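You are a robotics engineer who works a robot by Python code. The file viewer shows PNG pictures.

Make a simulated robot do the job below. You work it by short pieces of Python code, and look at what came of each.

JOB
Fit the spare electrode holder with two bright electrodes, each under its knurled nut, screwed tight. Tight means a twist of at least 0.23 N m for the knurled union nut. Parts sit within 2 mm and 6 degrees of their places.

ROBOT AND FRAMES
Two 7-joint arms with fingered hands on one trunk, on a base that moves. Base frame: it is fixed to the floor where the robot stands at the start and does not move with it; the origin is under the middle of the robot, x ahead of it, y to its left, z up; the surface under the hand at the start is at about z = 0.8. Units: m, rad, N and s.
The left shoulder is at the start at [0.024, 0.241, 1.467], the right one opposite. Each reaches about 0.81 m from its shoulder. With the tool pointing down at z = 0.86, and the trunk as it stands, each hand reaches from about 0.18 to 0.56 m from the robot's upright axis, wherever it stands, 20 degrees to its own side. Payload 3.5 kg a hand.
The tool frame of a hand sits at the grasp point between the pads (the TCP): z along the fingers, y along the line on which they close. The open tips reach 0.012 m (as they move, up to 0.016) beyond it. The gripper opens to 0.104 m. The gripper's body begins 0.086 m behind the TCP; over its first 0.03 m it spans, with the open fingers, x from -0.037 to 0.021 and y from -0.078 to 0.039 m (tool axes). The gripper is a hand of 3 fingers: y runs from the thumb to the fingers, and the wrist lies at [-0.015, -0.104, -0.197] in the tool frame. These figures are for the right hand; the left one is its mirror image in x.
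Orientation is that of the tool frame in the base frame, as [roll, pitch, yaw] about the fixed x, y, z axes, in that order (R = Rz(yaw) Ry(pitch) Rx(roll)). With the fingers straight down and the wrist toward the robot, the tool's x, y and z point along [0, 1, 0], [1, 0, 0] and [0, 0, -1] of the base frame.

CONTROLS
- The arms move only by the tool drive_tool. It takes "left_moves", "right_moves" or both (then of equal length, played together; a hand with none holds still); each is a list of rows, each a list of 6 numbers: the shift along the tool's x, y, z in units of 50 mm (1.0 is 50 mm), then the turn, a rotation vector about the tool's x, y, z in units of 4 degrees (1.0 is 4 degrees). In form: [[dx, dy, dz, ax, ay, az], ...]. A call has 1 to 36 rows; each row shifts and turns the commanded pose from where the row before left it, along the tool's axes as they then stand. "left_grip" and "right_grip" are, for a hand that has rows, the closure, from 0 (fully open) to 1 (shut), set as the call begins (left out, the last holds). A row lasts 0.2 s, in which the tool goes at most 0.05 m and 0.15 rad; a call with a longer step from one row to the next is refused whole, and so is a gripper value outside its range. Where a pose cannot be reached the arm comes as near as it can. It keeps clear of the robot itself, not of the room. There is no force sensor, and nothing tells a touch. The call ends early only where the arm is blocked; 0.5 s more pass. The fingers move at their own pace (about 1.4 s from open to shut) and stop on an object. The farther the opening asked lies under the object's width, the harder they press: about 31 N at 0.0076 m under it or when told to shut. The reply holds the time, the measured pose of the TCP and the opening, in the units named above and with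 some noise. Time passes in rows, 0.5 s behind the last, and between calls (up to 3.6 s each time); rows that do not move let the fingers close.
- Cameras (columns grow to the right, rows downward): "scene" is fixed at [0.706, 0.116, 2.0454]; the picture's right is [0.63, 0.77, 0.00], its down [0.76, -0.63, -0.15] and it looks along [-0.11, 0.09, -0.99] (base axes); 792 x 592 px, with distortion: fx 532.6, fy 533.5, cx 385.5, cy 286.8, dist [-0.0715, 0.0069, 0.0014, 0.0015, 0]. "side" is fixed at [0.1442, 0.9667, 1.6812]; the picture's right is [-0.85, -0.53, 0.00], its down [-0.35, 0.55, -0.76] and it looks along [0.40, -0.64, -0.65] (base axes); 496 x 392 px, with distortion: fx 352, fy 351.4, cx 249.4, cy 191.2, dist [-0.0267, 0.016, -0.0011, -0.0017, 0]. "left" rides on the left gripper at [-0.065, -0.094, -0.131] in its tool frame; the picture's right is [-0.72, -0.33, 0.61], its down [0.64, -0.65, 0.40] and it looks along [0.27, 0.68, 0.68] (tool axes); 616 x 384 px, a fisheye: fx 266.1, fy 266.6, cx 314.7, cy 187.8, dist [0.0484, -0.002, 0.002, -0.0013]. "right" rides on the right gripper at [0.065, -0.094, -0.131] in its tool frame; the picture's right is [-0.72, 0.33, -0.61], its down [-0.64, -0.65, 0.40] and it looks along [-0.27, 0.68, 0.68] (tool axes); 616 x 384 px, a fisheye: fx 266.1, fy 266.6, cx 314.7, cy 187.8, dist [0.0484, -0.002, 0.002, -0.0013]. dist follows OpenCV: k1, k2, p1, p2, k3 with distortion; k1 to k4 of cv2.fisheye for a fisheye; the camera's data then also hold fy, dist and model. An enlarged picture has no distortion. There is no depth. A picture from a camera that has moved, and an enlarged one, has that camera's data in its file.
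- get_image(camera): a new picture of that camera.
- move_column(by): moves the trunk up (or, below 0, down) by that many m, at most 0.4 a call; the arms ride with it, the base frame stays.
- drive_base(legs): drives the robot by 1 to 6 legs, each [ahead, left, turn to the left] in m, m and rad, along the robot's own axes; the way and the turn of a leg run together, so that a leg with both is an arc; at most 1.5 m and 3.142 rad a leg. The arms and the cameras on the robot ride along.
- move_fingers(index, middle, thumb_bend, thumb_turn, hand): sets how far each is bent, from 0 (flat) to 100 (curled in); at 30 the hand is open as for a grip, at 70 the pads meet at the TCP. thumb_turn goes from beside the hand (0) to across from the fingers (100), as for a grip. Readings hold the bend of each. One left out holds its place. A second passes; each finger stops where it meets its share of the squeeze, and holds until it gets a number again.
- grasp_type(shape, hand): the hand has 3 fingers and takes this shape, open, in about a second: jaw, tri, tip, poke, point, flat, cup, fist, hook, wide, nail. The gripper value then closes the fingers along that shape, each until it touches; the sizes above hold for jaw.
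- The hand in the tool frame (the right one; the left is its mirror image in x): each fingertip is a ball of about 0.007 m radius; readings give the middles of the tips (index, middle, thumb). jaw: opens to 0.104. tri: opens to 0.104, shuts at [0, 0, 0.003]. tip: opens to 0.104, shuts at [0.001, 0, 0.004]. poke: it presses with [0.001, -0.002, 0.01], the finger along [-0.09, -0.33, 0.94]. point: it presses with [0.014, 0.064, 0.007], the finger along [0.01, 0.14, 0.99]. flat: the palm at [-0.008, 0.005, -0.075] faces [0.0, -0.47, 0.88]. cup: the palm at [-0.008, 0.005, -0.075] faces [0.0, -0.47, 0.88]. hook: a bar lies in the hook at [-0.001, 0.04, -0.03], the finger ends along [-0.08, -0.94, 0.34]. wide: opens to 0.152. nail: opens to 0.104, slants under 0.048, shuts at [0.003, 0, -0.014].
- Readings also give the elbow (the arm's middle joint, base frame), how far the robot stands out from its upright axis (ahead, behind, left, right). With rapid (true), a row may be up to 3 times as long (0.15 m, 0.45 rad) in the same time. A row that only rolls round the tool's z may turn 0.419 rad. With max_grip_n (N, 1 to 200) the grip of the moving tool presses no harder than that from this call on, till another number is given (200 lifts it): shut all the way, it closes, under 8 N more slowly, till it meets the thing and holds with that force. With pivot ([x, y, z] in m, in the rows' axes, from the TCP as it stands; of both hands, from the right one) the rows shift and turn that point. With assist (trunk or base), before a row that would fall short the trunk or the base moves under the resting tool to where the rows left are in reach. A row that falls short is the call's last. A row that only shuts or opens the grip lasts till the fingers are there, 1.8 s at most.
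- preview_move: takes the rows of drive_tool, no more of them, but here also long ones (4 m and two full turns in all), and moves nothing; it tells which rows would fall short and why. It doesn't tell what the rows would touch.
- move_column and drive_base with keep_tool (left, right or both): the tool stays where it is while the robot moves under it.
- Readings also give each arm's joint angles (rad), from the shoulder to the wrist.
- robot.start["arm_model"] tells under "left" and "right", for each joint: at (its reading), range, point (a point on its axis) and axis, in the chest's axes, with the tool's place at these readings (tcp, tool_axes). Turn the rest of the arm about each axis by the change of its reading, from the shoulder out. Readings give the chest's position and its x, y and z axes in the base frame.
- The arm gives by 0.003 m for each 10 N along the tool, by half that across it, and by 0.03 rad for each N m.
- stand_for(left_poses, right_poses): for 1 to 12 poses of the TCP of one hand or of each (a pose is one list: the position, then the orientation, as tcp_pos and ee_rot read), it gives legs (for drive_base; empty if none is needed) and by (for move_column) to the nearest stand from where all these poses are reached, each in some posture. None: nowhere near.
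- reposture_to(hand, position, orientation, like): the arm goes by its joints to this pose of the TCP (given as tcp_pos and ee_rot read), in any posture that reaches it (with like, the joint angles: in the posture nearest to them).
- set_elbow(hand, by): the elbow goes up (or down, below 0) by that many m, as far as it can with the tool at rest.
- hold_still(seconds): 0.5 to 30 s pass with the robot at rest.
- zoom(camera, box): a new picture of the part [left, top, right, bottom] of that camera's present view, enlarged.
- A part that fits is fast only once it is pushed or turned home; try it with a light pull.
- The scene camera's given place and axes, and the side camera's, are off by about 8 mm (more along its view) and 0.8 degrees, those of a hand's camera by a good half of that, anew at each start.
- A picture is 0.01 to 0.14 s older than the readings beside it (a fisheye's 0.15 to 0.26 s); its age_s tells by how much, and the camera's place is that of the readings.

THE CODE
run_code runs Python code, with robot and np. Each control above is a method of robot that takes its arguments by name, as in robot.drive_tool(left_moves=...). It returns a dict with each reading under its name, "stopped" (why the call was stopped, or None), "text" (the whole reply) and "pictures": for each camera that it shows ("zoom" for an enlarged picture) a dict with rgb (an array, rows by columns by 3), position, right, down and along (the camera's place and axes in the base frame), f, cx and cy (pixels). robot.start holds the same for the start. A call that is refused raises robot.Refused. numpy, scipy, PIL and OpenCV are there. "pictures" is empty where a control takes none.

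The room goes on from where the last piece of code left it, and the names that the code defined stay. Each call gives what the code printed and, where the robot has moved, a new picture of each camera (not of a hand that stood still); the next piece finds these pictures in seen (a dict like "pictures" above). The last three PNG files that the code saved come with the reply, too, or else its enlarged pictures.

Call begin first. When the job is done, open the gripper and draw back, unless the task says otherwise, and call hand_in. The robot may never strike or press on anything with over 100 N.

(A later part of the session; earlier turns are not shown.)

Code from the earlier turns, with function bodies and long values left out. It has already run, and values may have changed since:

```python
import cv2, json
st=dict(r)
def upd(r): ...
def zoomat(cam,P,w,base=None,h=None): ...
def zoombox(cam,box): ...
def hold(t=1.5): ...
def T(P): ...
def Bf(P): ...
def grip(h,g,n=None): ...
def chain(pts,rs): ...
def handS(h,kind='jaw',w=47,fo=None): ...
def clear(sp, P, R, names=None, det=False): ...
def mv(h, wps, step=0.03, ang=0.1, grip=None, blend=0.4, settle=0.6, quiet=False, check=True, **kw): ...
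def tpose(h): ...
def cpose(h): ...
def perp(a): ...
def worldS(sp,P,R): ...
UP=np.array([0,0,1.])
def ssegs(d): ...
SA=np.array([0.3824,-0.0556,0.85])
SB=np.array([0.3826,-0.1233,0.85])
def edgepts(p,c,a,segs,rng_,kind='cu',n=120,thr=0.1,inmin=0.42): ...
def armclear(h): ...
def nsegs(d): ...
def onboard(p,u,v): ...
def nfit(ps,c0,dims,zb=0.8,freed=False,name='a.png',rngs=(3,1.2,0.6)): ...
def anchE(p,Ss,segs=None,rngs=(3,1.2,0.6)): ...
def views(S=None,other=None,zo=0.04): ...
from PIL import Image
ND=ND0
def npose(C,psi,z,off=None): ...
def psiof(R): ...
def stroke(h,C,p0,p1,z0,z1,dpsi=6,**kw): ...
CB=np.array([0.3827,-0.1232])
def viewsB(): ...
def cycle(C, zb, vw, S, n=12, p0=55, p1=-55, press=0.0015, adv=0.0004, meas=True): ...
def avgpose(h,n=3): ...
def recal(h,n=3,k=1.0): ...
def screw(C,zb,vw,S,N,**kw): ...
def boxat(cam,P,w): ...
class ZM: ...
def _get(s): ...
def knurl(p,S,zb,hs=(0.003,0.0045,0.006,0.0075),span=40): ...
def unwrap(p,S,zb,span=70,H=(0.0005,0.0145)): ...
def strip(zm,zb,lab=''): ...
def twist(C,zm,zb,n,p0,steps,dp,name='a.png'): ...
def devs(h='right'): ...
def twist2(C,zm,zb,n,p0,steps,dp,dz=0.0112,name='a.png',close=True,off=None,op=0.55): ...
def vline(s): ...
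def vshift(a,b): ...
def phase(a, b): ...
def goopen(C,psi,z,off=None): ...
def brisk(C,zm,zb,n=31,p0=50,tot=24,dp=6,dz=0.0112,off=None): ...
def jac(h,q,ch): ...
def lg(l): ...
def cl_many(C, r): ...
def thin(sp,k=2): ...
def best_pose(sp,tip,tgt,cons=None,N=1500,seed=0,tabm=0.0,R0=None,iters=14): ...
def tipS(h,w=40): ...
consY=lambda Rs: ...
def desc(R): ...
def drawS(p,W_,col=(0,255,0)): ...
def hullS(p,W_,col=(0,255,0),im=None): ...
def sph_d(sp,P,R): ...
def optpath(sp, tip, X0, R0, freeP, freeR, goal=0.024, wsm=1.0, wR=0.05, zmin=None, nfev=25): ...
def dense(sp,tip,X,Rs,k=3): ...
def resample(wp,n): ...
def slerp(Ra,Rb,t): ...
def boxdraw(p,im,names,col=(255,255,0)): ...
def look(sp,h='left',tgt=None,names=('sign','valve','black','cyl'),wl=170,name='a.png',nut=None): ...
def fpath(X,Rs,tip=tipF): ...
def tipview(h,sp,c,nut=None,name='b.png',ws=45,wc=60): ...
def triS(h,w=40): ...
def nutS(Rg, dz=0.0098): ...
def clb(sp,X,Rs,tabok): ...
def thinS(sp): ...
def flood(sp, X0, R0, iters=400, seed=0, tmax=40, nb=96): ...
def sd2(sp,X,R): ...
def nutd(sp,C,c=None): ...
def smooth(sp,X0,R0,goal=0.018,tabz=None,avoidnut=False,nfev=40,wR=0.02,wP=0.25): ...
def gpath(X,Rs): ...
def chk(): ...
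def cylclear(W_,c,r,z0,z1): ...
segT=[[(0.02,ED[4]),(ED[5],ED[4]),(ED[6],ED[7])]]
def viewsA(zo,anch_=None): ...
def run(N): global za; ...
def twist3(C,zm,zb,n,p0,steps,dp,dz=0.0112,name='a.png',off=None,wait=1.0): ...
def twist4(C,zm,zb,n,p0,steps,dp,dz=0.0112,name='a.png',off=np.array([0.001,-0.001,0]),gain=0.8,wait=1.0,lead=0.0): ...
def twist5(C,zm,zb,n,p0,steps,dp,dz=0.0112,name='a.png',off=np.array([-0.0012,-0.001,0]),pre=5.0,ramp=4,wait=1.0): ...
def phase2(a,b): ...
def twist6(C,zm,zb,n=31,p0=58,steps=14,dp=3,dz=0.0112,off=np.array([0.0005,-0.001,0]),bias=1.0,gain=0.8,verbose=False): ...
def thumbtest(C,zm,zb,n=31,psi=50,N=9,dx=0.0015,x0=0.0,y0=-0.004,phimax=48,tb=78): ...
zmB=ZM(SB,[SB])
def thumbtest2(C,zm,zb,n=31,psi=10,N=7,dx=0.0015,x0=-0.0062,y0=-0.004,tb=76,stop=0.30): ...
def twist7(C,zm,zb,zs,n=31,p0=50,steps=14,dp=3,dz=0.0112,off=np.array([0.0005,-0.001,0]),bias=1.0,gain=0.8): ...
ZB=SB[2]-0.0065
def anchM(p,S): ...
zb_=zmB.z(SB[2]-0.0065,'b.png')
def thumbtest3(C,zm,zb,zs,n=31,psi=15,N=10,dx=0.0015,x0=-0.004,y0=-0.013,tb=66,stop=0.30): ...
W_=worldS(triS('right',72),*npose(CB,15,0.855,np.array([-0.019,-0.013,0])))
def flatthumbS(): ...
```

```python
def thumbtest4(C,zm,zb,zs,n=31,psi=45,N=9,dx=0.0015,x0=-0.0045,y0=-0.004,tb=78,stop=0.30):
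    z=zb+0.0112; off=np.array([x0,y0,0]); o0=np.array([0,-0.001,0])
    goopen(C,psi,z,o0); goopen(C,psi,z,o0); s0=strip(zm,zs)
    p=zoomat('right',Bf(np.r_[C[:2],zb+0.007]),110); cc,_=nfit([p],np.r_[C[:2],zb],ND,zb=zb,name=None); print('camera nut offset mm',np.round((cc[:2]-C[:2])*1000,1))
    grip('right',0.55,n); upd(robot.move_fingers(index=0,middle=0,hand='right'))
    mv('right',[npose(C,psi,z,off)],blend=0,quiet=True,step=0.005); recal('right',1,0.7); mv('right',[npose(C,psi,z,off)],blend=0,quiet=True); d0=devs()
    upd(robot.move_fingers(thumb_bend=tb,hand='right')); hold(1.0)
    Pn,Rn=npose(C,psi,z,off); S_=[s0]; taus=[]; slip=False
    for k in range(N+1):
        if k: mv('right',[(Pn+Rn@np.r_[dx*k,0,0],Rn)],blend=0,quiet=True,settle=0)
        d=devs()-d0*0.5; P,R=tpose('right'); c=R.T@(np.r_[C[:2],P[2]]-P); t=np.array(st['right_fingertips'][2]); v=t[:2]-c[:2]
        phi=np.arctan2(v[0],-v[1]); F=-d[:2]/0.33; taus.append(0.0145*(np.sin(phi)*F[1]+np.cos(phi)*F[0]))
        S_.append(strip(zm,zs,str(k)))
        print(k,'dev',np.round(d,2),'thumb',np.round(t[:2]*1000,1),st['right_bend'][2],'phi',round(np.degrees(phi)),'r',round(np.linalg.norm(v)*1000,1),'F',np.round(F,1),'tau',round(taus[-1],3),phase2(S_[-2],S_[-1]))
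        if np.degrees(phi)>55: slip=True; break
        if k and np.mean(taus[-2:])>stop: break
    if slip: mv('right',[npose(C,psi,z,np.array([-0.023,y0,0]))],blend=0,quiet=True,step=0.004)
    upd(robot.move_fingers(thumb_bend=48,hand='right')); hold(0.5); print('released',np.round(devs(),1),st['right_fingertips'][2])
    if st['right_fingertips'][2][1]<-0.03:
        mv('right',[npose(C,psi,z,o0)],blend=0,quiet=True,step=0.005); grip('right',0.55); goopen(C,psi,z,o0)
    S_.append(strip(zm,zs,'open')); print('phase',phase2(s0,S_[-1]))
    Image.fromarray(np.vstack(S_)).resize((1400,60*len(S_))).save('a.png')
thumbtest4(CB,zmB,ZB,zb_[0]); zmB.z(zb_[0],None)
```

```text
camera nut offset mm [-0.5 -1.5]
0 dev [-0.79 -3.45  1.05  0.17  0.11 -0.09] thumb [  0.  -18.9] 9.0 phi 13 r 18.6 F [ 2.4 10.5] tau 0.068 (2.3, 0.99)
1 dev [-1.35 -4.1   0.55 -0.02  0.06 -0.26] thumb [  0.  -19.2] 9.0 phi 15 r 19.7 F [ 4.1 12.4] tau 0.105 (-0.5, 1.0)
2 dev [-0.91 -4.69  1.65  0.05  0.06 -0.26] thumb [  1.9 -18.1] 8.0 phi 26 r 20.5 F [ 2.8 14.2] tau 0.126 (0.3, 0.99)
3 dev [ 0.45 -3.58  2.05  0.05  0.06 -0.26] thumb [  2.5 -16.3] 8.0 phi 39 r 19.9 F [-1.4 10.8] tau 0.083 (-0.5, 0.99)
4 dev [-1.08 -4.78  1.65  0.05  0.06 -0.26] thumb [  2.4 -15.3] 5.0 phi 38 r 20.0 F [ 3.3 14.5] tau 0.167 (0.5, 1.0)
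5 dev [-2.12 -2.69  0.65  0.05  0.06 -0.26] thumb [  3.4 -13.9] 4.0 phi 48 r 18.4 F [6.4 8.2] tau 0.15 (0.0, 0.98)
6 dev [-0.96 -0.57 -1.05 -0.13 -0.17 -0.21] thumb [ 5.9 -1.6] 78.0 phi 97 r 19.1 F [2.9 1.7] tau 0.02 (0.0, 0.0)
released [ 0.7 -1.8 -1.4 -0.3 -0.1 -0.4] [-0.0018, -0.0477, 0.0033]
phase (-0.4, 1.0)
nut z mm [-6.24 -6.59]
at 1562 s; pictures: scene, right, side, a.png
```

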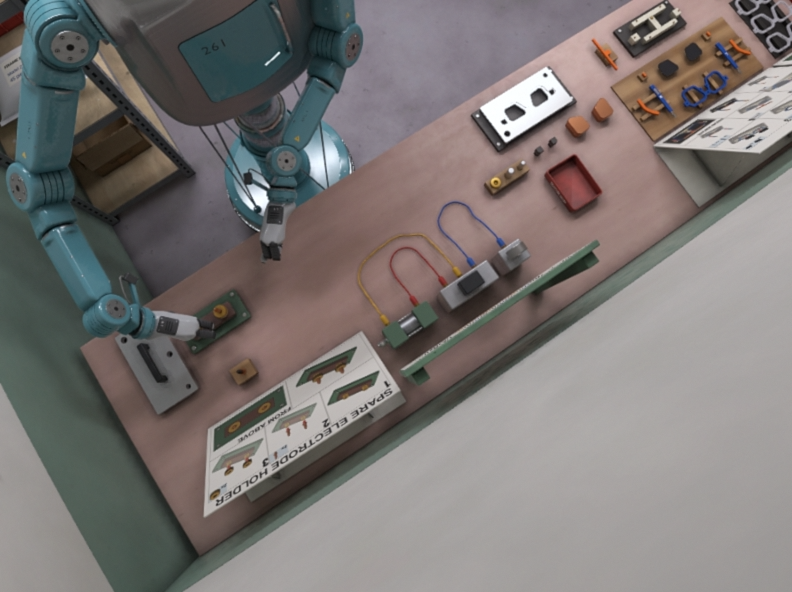

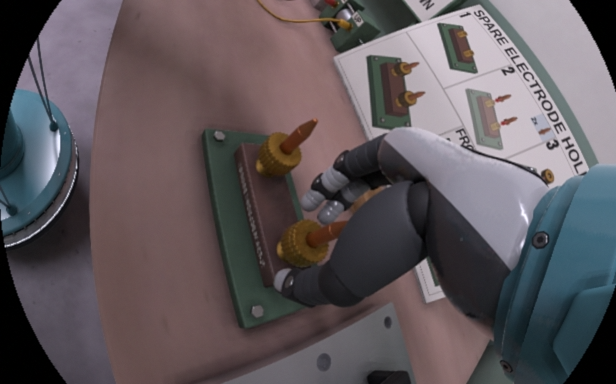

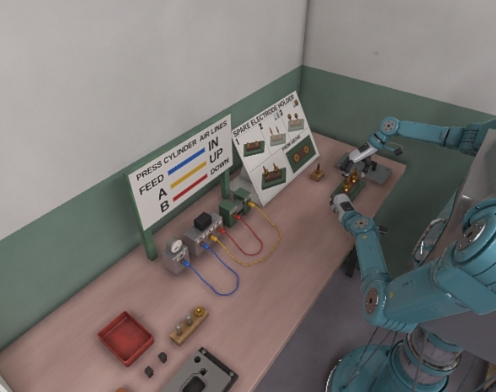

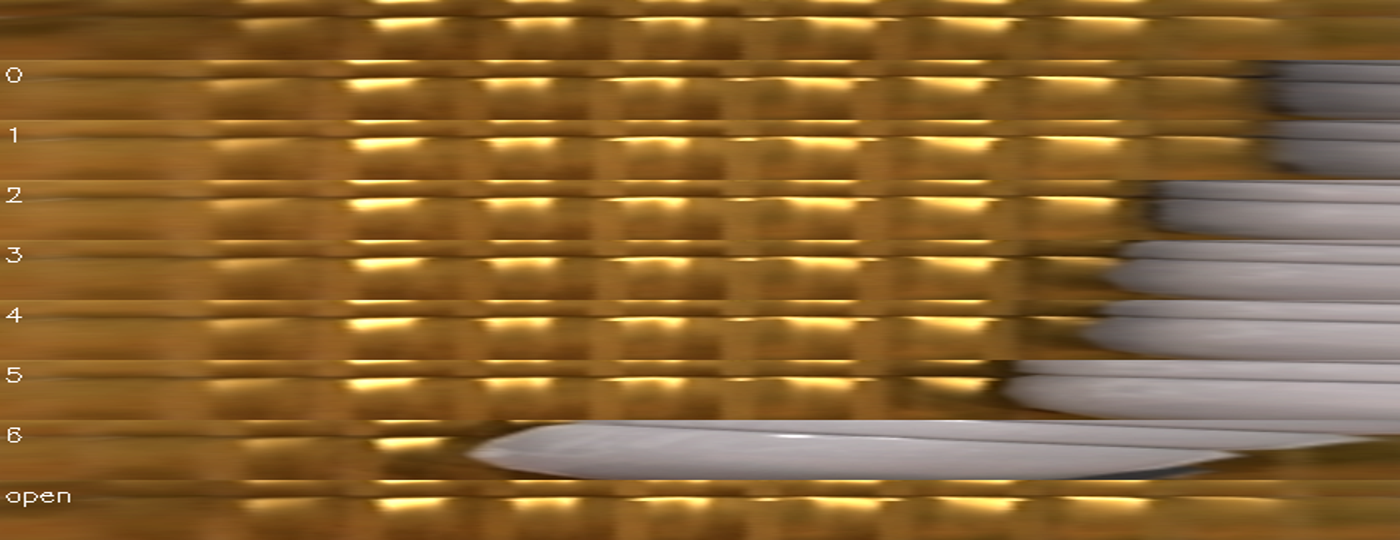

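```python
print(tpose('right')); print(tpose('left'))
print(CB, ZB, zb_)
```

```text
(array([ 0.3835, -0.1232,  0.8538]), array([[-0.7051,  0.7091,  0.004 ],
       [ 0.7091,  0.7051,  0.0025],
       [-0.001 ,  0.0046, -1.    ]]))
(array([0.3547, 0.1118, 0.8622]), array([[ 0.615 ,  0.647 ,  0.4507],
       [ 0.7885, -0.5054, -0.3505],
       [ 0.001 ,  0.5709, -0.821 ]]))
[ 0.3827 -0.1232] 0.8435 [0.8438 0.8434]
at 1562 s; pictures: none, as the robot has not moved
```

```python
print(zb_)
S1=twist7(CB,zmB,ZB,zb_[0],p0=50)
S2=twist7(CB,zmB,ZB,zb_[0],p0=40)
S_=S1+S2
Image.fromarray(np.vstack(S_)).resize((1400,40*len(S_))).save('a.png')
```

```text
[0.8438 0.8434]
p0 50 dz 0.0112 e [-0.3, 1.3, -0.9, -0.9, -0.7, 0.6, -2.9, -2.1, -1.4, 6.4, 1.2] 
  nut [0.2, 0.2, 0.2, 0.2, -1.2, -1.0, 0.4, 1.3, 1.5, -3.3, -0.2] total phase (1.4, 0.99)
nut z mm [-6.22 -6.62]
p0 40 dz 0.0112 e [-2.0, -1.4, 0.7, 4.5, -2.1] 
  nut [0.0, 0.1, 2.5, 2.5, 2.5] total phase (2.4, 0.98)
nut z mm [-6.33 -6.61]
at 1588 s; pictures: scene, right, side, a.png
```

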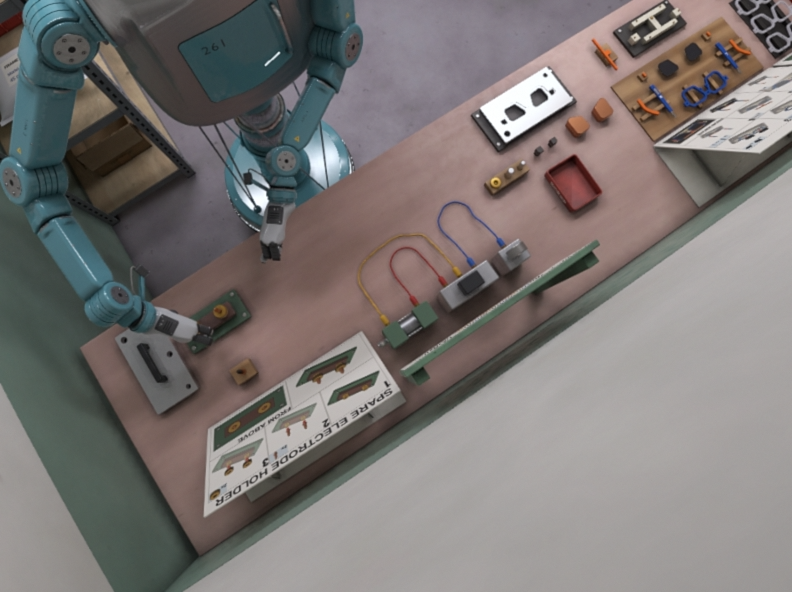

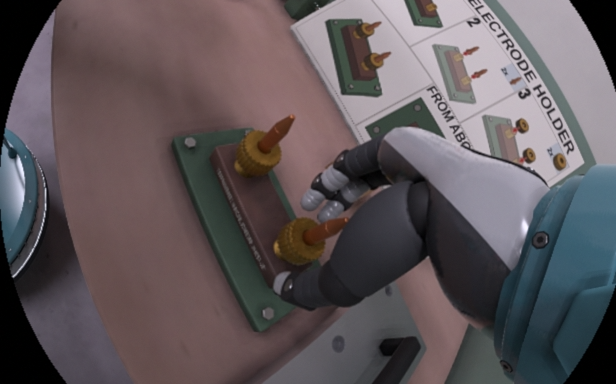

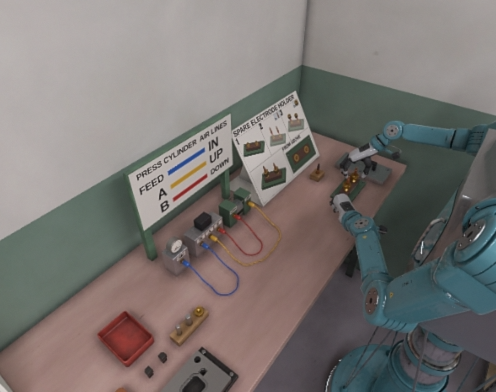

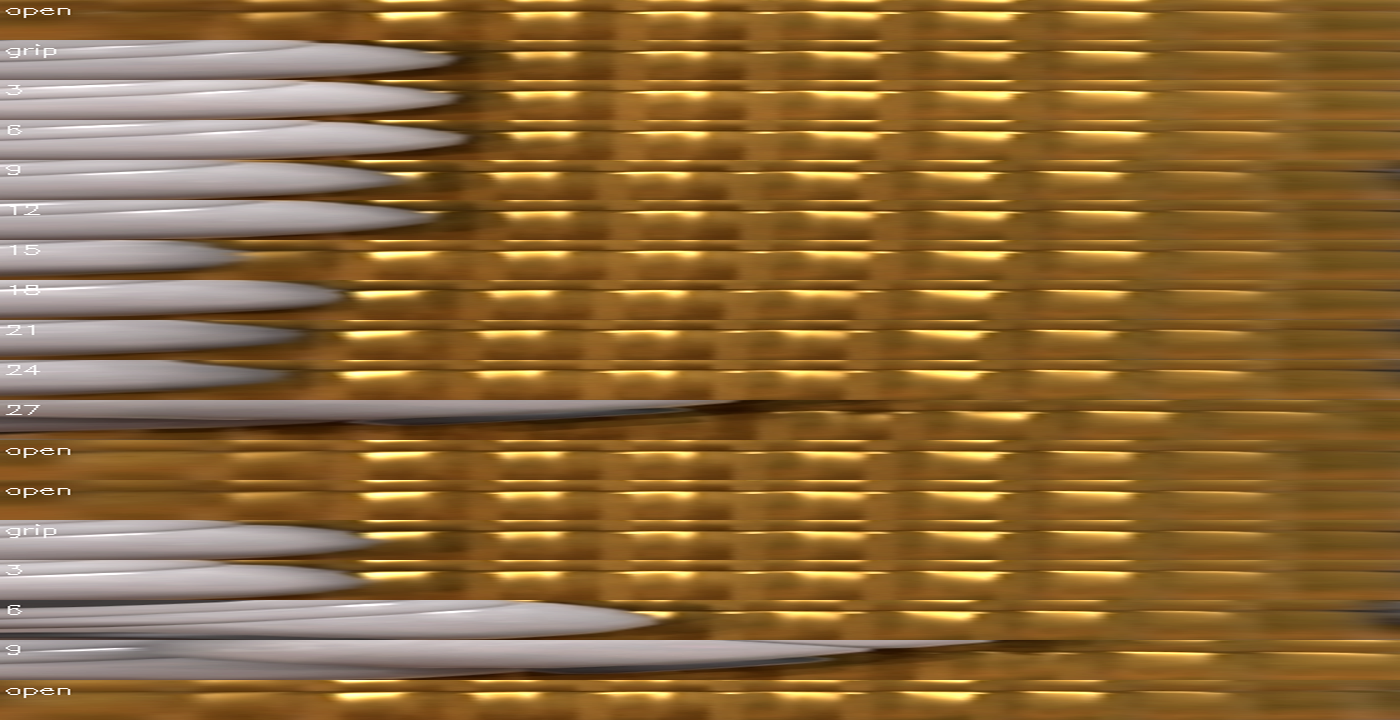

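```python
SS=[]
for p0 in [45,36,48,42]:
    S=twist7(CB,zmB,ZB,zb_[0],p0=p0)
    SS+= [S[0],S[-1]]
    print(T(st['right_elbow']))
Image.fromarray(np.vstack(SS)).resize((1400,60*len(SS))).save('a.png')
```

```text
p0 45 dz 0.0112 e [0.1, 0.4, 0.5, 1.5, 1.4, 1.5, 1.4, 2.3] 
  nut [0.9, 1.2, 1.2, 1.5, 2.7, 1.6, -5.0, -0.2] total phase (-0.4, 0.97)
nut z mm [-6.19 -6.62]
[ 0.0244 -0.1839  1.1189]
p0 36 dz 0.0112 e [3.3, 3.7, -0.4] 
  nut [-0.9, 0.3, 0.3] total phase (0.4, 1.0)
nut z mm [-6.24 -6.62]
[ 0.0339 -0.1801  1.1167]
p0 48 dz 0.0112 e [-1.2, -0.6, -1.9, -1.2, -2.5, -2.4, -2.3, -0.7] 
  nut [-0.2, -0.2, -0.2, 0.0, 2.6, 0.7, 2.6, 1.6] total phase (0.3, 0.99)
nut z mm [-7.71 -6.63]
[ 0.0322 -0.1815  1.1201]
p0 42 dz 0.0112 e [0.5, 0.5, -1.2, -1.0, 1.9, 4.3, 1.3] 
  nut [0.0, 0.0, -0.1, -0.5, -1.9, -7.0, -11.6] total phase (1.7, 0.99)
nut z mm [-7.62 -6.56]
[ 0.0233 -0.1827  1.1157]
at 1638 s; pictures: scene, right, side, a.png
```

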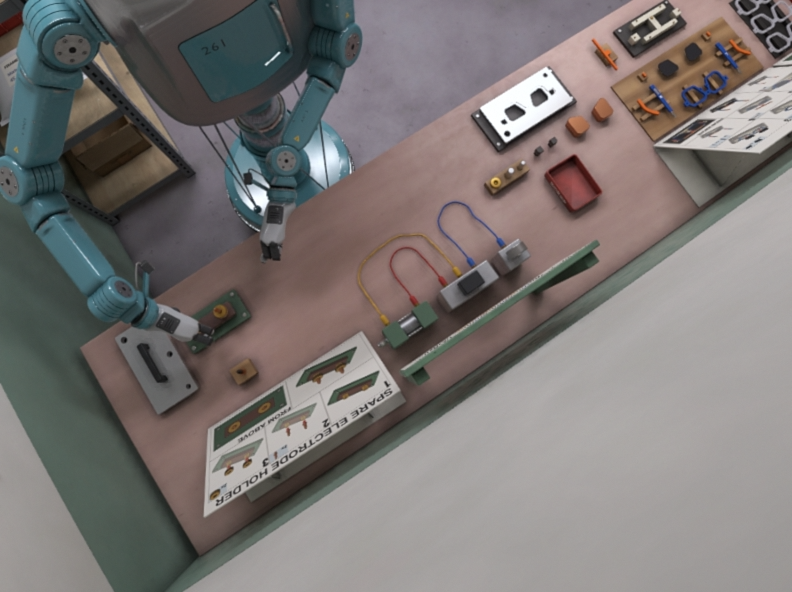

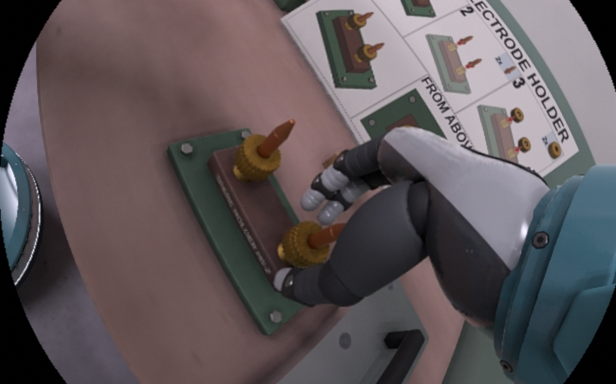

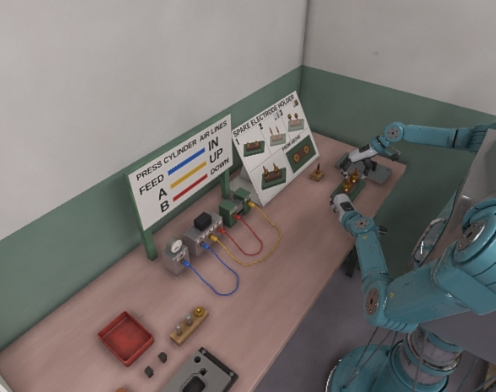

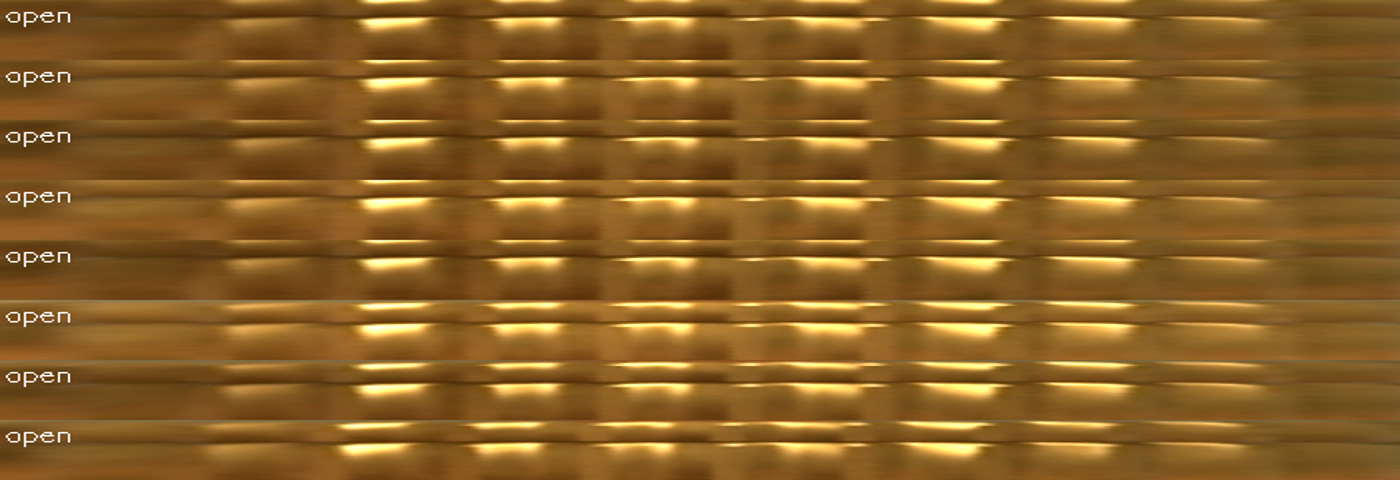

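```python
print(st['right_joint angles'], st['right_bend'], psiof(cpose('right')[1]))
```

```text
[0.213, 0.885, -0.309, 1.428, 1.222, -0.813, -0.541] [52.0, 52.0, 52.0, 100.0] 27.0
at 1638 s; pictures: none, as the robot has not moved
```

```python
def thumbtest5(C,zm,zb,zs,n=31,psi=25,N=9,dx=0.0015,x0=-0.004,y0=-0.004,tb=78,stop=0.29):
    z=zb+0.0112; off=np.array([x0,y0,0]); o0=np.array([0,-0.001,0])
    goopen(C,psi,z,o0); goopen(C,psi,z,o0); s0=strip(zm,zs)
    p=zoomat('right',Bf(np.r_[C[:2],zb+0.007]),110); cc,_=nfit([p],np.r_[C[:2],zb],ND,zb=zb,name=None); print('camera nut offset mm',np.round((cc[:2]-C[:2])*1000,1))
    grip('right',0.55,n); upd(robot.move_fingers(index=42,middle=42,hand='right'))
    mv('right',[npose(C,psi,z,off)],blend=0,quiet=True,step=0.005); recal('right',1,0.7); mv('right',[npose(C,psi,z,off)],blend=0,quiet=True); d0=devs()
    print('d0',np.round(d0,2))
    upd(robot.move_fingers(thumb_bend=tb,hand='right')); hold(1.0)
    Pn,Rn=npose(C,psi,z,off); S_=[s0]; taus=[]; slip=False
    for k in range(N+1):
        if k: mv('right',[(Pn+Rn@np.r_[dx*k,0,0],Rn)],blend=0,quiet=True,settle=0)
        d=devs()-d0*0.5; P,R=tpose('right'); c=R.T@(np.r_[C[:2],P[2]]-P); t=np.array(st['right_fingertips'][2]); v=t[:2]-c[:2]
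        phi=np.arctan2(v[0],-v[1]); F=-d[:2]/0.33; taus.append(0.0145*(np.sin(phi)*F[1]+np.cos(phi)*F[0]))
        S_.append(strip(zm,zs,str(k)))
        print(k,'dev',np.round(d,2),'thumb',np.round(t[:2]*1000,1),st['right_bend'][2],'phi',round(np.degrees(phi)),'r',round(np.linalg.norm(v)*1000,1),'F',np.round(F,1),'tau',round(taus[-1],3),phase2(S_[-2],S_[-1]))
        if np.degrees(phi)>55: slip=True; break
        if np.degrees(phi)>42: break
        if k and np.mean(taus[-2:])>stop: break
    if slip: print('slipped; holding'); return S_
    upd(robot.move_fingers(thumb_bend=48,hand='right')); hold(0.5); print('released',np.round(devs(),1),st['right_fingertips'][2])
    if st['right_fingertips'][2][1]<-0.03:
        mv('right',[npose(C,psi,z,o0)],blend=0,quiet=True,step=0.005); grip('right',0.55); goopen(C,psi,z,o0)
    S_.append(strip(zm,zs,'open')); print('phase',phase2(s0,S_[-1]))
    Image.fromarray(np.vstack(S_)).resize((1400,60*len(S_))).save('a.png')
    return S_
S=thumbtest5(CB,zmB,ZB,zb_[0])
```

```text
camera nut offset mm [-0.7 -1.4]
d0 [-0.39  0.52  0.2  -0.09  0.4  -0.13]
0 dev [  0.36 -10.51   0.4    1.11  -0.26   0.22] thumb [  1.2 -10.3] 72.0 phi 18 r 17.4 F [-1.1 31.9] tau 0.127 (6.6, 0.93)
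1 dev [  0.22 -11.29   1.4    1.11  -0.25   0.45] thumb [ -0.2 -11.4] 72.0 phi 16 r 19.2 F [-0.7 34.2] tau 0.127 (-0.1, 1.0)
2 dev [  0.69 -10.57   2.9    1.05  -0.2    0.34] thumb [-0.6 -8.7] 73.0 phi 25 r 16.5 F [-2.1 32. ] tau 0.165 (-0.1, 1.0)
3 dev [  0.88 -11.11   3.     1.17  -0.25   0.51] thumb [-1. -9.] 73.0 phi 27 r 17.9 F [-2.7 33.7] tau 0.188 (0.0, 0.0)
4 dev [ -0.33 -10.16   2.1    0.94  -0.25   0.51] thumb [-1. -9.] 73.0 phi 29 r 17.2 F [ 1.  30.8] tau 0.232 (0.0, 0.0)
5 dev [ 0.81 -9.82  2.4   0.94 -0.14  0.39] thumb [-0.6 -8.1] 74.0 phi 40 r 17.9 F [-2.5 29.8] tau 0.249 (2.1, 0.97)
6 dev [-0.21 -1.86  0.1   0.08 -0.26  0.16] thumb [ 1.3 19.5] 80.0 phi 148 r 25.9 F [0.6 5.6] tau 0.036 (-2.0, 0.82)
slipped; holding
at 1651 s; pictures: scene, right, side, 3612_zoom.png, 3615_zoom.png, 3618_zoom.png
```

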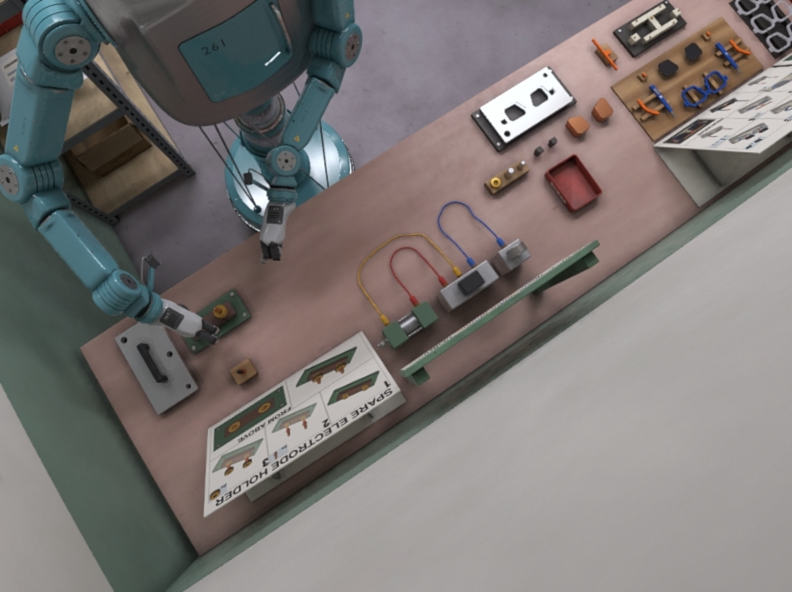

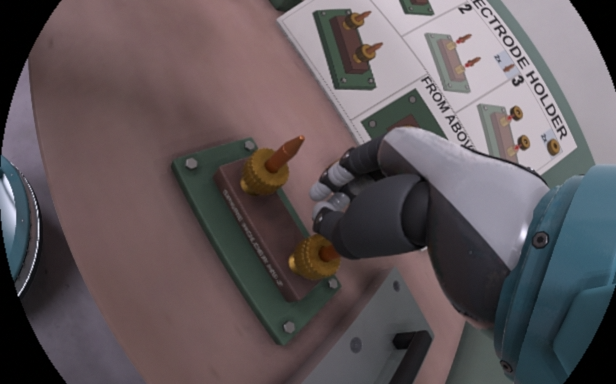

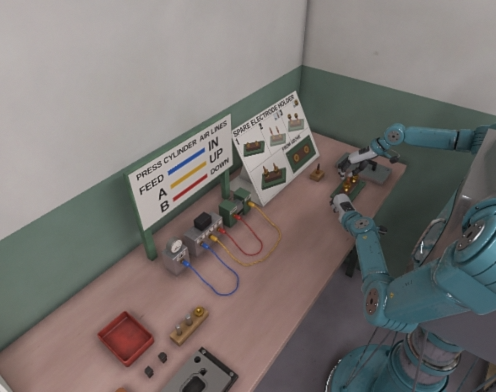

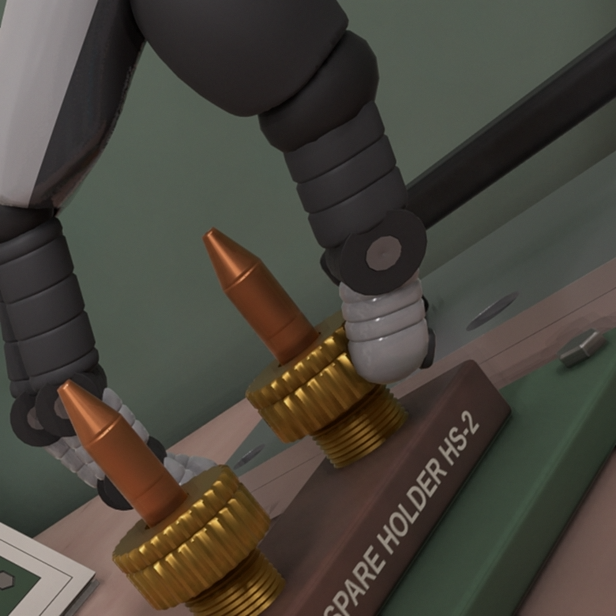

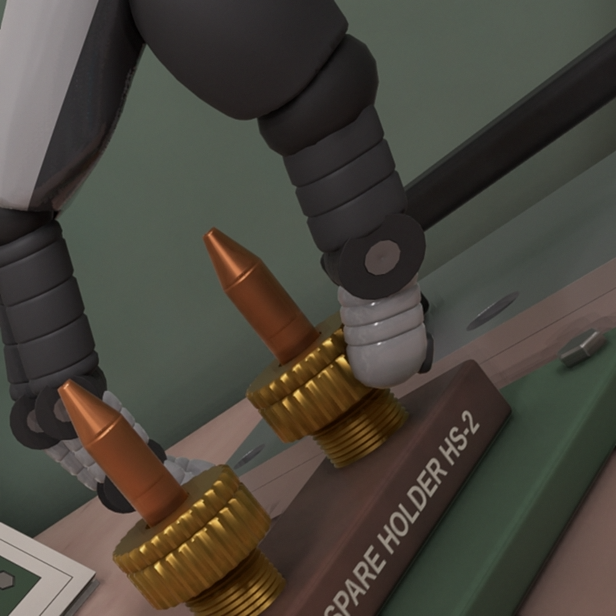

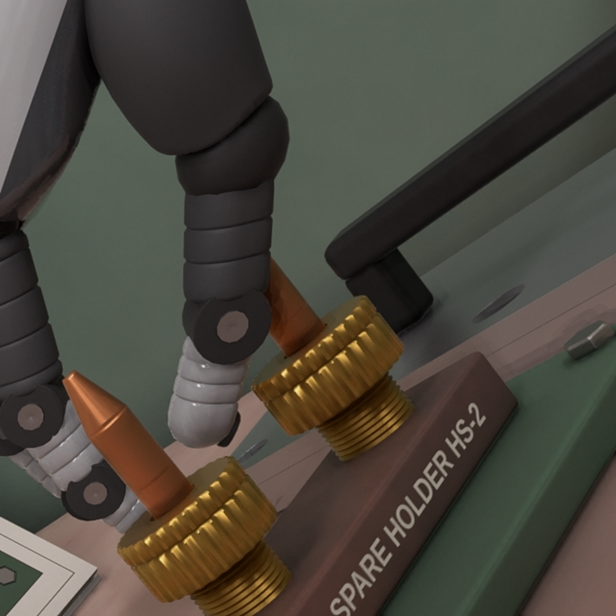

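```python
Pc,Rc=cpose('right')
mv('right',[(Pc+Rc@np.r_[0.003,0,0],Rc)],blend=0,quiet=True); print(np.round(devs(),1))
Pc,Rc=cpose('right')
mv('right',[(Pc+np.r_[0,0,0.02],Rc)],blend=0,quiet=True,step=0.007); print(np.round(devs(),1))
mv('right',[(Pc+np.r_[0,0,0.07],Rc)],blend=0,quiet=True,step=0.012); print(np.round(devs(),1))
grip('right',0.55); hold(1.0)
S.append(strip(zmB,zb_[0],'clear')); print(phase2(S[0],S[-1]))
Image.fromarray(np.vstack(S)).resize((1400,70*len(S))).save('a.png')
zmB.z(zb_[0],None)
```

```text
[-0.9 -1.2  0.4 -0.  -0.1  0.3]
[-0.2 -0.7 -1.3 -0.  -0.1  0.3]
[ 1.2 -0.  -0.1 -0.  -0.1  0.3]
(-3.3, 0.98)
nut z mm [-7.66 -6.47]
at 1658 s; pictures: scene, right, side, a.png
```

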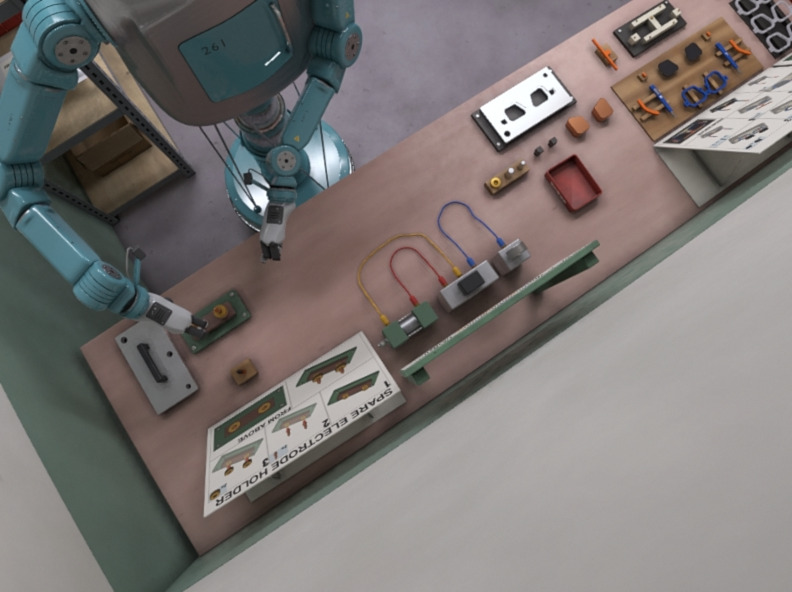

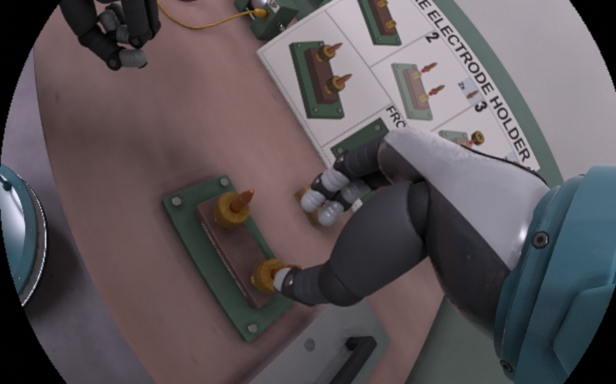

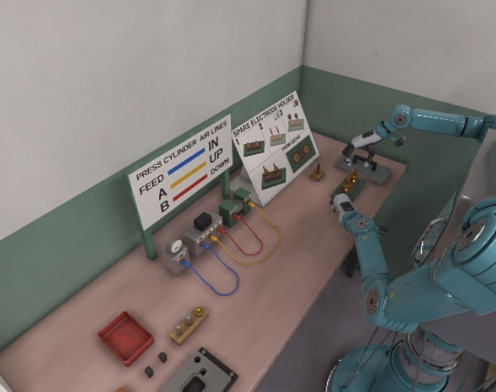

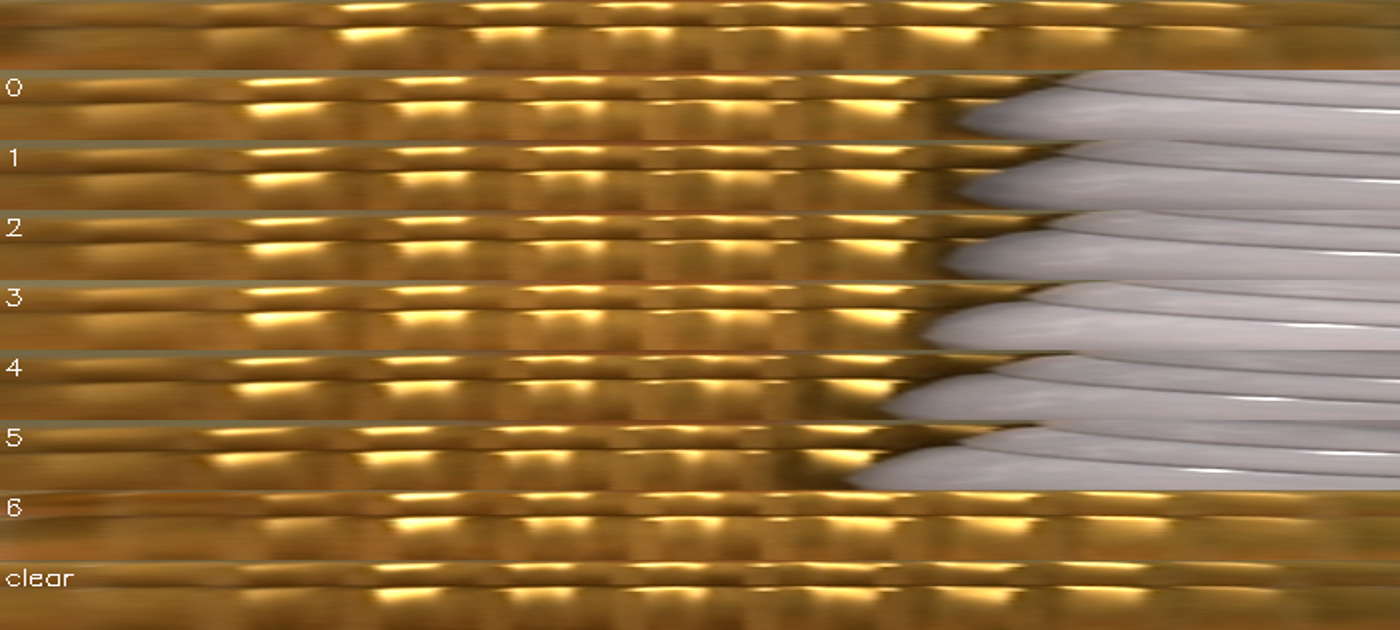

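```python
import os,glob
fs=sorted(glob.glob('pics/*_zoom.png'),key=lambda f:int(os.path.basename(f).split('_')[0]))
last=fs[-16:]
ims=[np.array(Image.open(f).convert('RGB')) for f in last]
print([(f,i.shape) for f,i in zip(last,ims)])
W=300
tiles=[]
for f,i in zip(last,ims):
    t=cv2.resize(i,(W,W)); cv2.putText(t,os.path.basename(f)[:4],(2,16),cv2.FONT_HERSHEY_SIMPLEX,0.6,(255,255,255),1); tiles.append(t)
Image.fromarray(np.vstack([np.hstack(tiles[i:i+4]) for i in range(0,16,4)])).save('a.png')
```

```text
[('pics/3570_zoom.png', (616, 616, 3)), ('pics/3574_zoom.png', (616, 616, 3)), ('pics/3575_zoom.png', (616, 616, 3)), ('pics/3576_zoom.png', (388, 496, 3)), ('pics/3586_zoom.png', (616, 616, 3)), ('pics/3588_zoom.png', (616, 616, 3)), ('pics/3600_zoom.png', (616, 616, 3)), ('pics/3603_zoom.png', (616, 616, 3)), ('pics/3606_zoom.png', (616, 616, 3)), ('pics/3609_zoom.png', (616, 616, 3)), ('pics/3612_zoom.png', (616, 616, 3)), ('pics/3615_zoom.png', (616, 616, 3)), ('pics/3618_zoom.png', (616, 616, 3)), ('pics/3631_zoom.png', (616, 616, 3)), ('pics/3632_zoom.png', (616, 616, 3)), ('pics/3633_zoom.png', (388, 496, 3))]
at 1658 s; pictures: a.png
```

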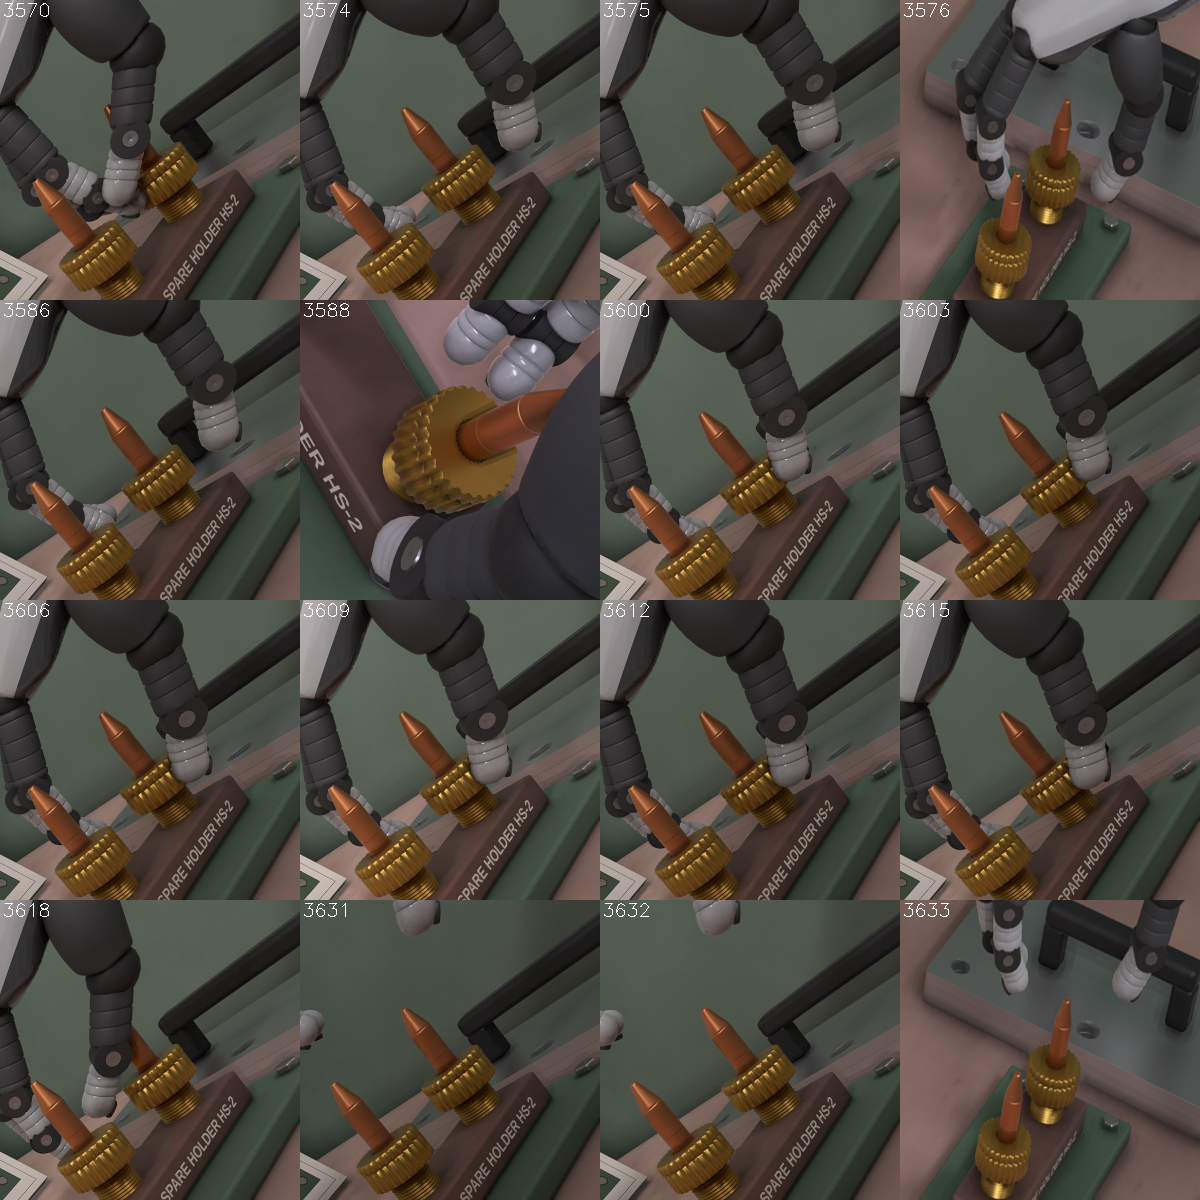

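```python
def load(n): return np.array(Image.open(f'pics/{n}_zoom.png').convert('RGB'))
ref=load(3631)
def reg(im,ref=ref,box=(322,425,500,560)):
    x0,y0,x1,y1=box
    g=lambda a: cv2.GaussianBlur(cv2.cvtColor(a,cv2.COLOR_RGB2GRAY).astype(np.float32),(0,0),1.0)
    t=g(ref)[y0:y1,x0:x1]; m=25
    s=g(im)[y0-m:y1+m,x0-m:x1+m]
    r=cv2.matchTemplate(s,t,cv2.TM_CCOEFF_NORMED); j,i=np.unravel_index(r.argmax(),r.shape)
    def sub(a,b,c): return 0.5*(a-c)/(a-2*b+c)
    dx=i-m+(sub(*r[j,i-1:i+2]) if 0<i<r.shape[1]-1 else 0); dy=j-m+(sub(*r[j-1:j+2,i]) if 0<j<r.shape[0]-1 else 0)
    return dx,dy,r.max()
def aligned(im):
    dx,dy,c=reg(im)
    return cv2.warpAffine(im,np.float32([[1,0,-dx],[0,1,-dy]]),(616,616),flags=cv2.INTER_CUBIC),(round(dx,1),round(dy,1),round(float(c),2))
def strip2(im,lab=''):
    a=dict(zmB.wl); a['rgb'],inf=aligned(im)
    s=unwrap(a,zmB.S,zb_[0]); s=np.ascontiguousarray(np.clip(s*1.5,0,255).astype(np.uint8))
    cv2.putText(s,lab,(2,14),cv2.FONT_HERSHEY_SIMPLEX,0.45,(255,255,255),1)
    return s,inf
nums=[int(os.path.basename(f).split('_')[0]) for f in fs]
sel=[n for n in nums if n>=3330 and load(n).shape==(616,616,3)]
sref,_=strip2(ref)
out=[]
for n in sel:
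    s,inf=strip2(load(n),str(n))
    if inf[2]>0.8:
        out.append((n,s)); print(n,inf,phase2(sref,s))
SS=[s for n,s in out if n>=3570]
Image.fromarray(np.vstack(SS)).resize((1400,60*len(SS))).save('a.png')
```

```text
3330 (np.float64(-5.9), np.float64(-3.0), 0.99) (0.0, 0.99)
3333 (np.float64(-5.5), np.float64(-3.5), 0.97) (0.0, 0.99)
3336 (np.float64(-6.1), np.float64(-3.1), 0.99) (0.0, 0.99)
3339 (np.float64(-6.1), np.float64(-3.0), 0.97) (-0.2, 0.98)
3342 (np.float64(-3.9), np.float64(-5.0), 0.98) (0.0, 0.0)
3356 (np.float64(-4.1), np.float64(-4.7), 0.99) (-0.6, 0.99)
3357 (np.float64(-4.1), np.float64(-4.7), 0.99) (-0.6, 0.99)
3371 (np.float64(-4.1), np.float64(-4.7), 0.99) (-0.6, 1.0)
3374 (np.float64(-4.3), np.float64(-4.7), 0.98) (-0.6, 0.98)
3377 (np.float64(-4.5), np.float64(-4.9), 0.98) (0.0, 0.0)
3380 (np.float64(-4.4), np.float64(-4.6), 0.97) (0.0, 0.0)
3383 (np.float64(-5.6), np.float64(-3.0), 0.98) (-0.4, 0.98)
3386 (np.float64(-4.8), np.float64(-4.7), 0.98) (-0.4, 0.98)
3389 (np.float64(-4.1), np.float64(-5.4), 0.98) (0.6, 1.0)
3392 (np.float64(-4.7), np.float64(-6.0), 0.98) (2.0, 0.98)
3395 (np.float64(-5.3), np.float64(-5.6), 0.98) (2.2, 0.99)
3398 (np.float64(-5.2), np.float64(-5.4), 0.98) (2.4, 0.99)
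3401 (np.float64(-1.5), np.float64(-7.3), 0.96) (1.1, 0.87)
3405 (np.float64(-4.2), np.float64(-4.8), 0.99) (0.8, 0.99)
3406 (np.float64(-4.2), np.float64(-4.8), 0.99) (0.8, 0.99)
3419 (np.float64(-4.1), np.float64(-4.7), 0.99) (0.8, 0.99)
3422 (np.float64(-4.1), np.float64(-4.7), 0.99) (0.8, 0.98)
3425 (np.float64(-4.3), np.float64(-4.7), 0.98) (0.8, 1.0)
3428 (np.float64(-5.9), np.float64(-3.4), 0.97) (1.4, 0.98)
3431 (np.float64(2.3), np.float64(-9.8), 0.97) (1.8, 0.82)
3435 (np.float64(-5.9), np.float64(-2.8), 0.99) (1.0, 1.0)
3436 (np.float64(-5.9), np.float64(-2.7), 0.99) (1.1, 0.99)
3450 (np.float64(-4.0), np.float64(-4.8), 0.99) (1.2, 0.98)
3453 (np.float64(-4.9), np.float64(-4.1), 0.99) (1.2, 0.97)
3456 (np.float64(-5.1), np.float64(-3.9), 0.99) (1.1, 0.98)
3459 (np.float64(-5.1), np.float64(-3.9), 0.99) (1.1, 1.0)
3462 (np.float64(-4.7), np.float64(-3.6), 0.98) (1.6, 0.99)
3465 (np.float64(-5.4), np.float64(-3.0), 0.98) (2.0, 0.98)
3468 (np.float64(-4.1), np.float64(-3.8), 0.99) (2.1, 0.99)
3471 (np.float64(1.3), np.float64(-8.8), 0.98) (1.2, 0.96)
3475 (np.float64(-4.2), np.float64(-4.8), 0.99) (0.6, 0.99)
3476 (np.float64(-4.2), np.float64(-4.8), 0.99) (0.6, 0.99)
3489 (np.float64(-4.0), np.float64(-4.8), 0.99) (0.6, 0.99)
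3492 (np.float64(-3.1), np.float64(-4.8), 0.99) (0.2, 0.99)
3495 (np.float64(-3.3), np.float64(-3.6), 0.97) (0.8, 0.98)
3499 (np.float64(-4.1), np.float64(-4.6), 0.99) (0.8, 1.0)
3500 (np.float64(-4.1), np.float64(-4.6), 0.99) (0.8, 0.99)
3513 (np.float64(-4.1), np.float64(-4.6), 0.99) (0.9, 0.98)
3516 (np.float64(-4.1), np.float64(-5.0), 0.99) (0.9, 0.97)
3519 (np.float64(-4.4), np.float64(-5.5), 0.97) (0.8, 0.99)
3522 (np.float64(-3.9), np.float64(-6.3), 0.98) (0.5, 0.98)
3525 (np.float64(-4.5), np.float64(-6.8), 0.98) (0.4, 0.98)
3528 (np.float64(-5.9), np.float64(-5.1), 0.99) (1.1, 1.0)
3531 (np.float64(-0.4), np.float64(-2.6), 0.97) (1.7, 0.99)
3534 (np.float64(-0.9), np.float64(-0.7), 0.99) (2.1, 0.99)
3538 (np.float64(0.0), np.float64(-0.1), 0.99) (1.5, 0.99)
3539 (np.float64(0.0), np.float64(-0.1), 0.99) (1.5, 0.99)
3552 (np.float64(-0.1), np.float64(0.0), 0.99) (1.5, 0.99)
3555 (np.float64(-0.1), np.float64(-0.0), 0.99) (1.5, 0.99)
3558 (np.float64(-0.1), np.float64(-0.0), 0.99) (1.5, 0.99)
3561 (np.float64(-0.1), np.float64(-0.4), 0.98) (1.7, 0.98)
3564 (np.float64(0.1), np.float64(-0.7), 0.98) (1.6, 0.99)
3567 (np.float64(1.2), np.float64(-1.8), 0.98) (1.3, 1.0)
3570 (np.float64(6.4), np.float64(-5.2), 0.97) (1.3, 0.97)
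3574 (np.float64(-0.1), np.float64(-0.1), 0.99) (3.2, 0.98)
3575 (np.float64(-0.1), np.float64(-0.1), 0.99) (3.2, 0.98)
3586 (np.float64(-0.1), np.float64(-0.0), 0.99) (3.2, 0.98)
3600 (np.float64(-5.4), np.float64(7.1), 0.97) (3.6, 0.97)
3603 (np.float64(-5.3), np.float64(7.0), 0.97) (3.6, 0.97)
3606 (np.float64(-5.1), np.float64(6.7), 0.97) (3.8, 0.97)
3609 (np.float64(-5.2), np.float64(6.3), 0.96) (0.0, 0.0)
3612 (np.float64(-5.1), np.float64(6.4), 0.94) (5.1, 0.94)
3615 (np.float64(-4.7), np.float64(6.1), 0.94) (-5.5, 0.74)
3618 (np.float64(1.5), np.float64(-1.4), 0.97) (0.0, 0.99)
3631 (np.float64(-0.0), np.float64(0.0), 1.0) (0.0, 1.0)
3632 (np.float64(0.0), np.float64(0.0), 1.0) (0.0, 1.0)
at 1658 s; pictures: a.png
```

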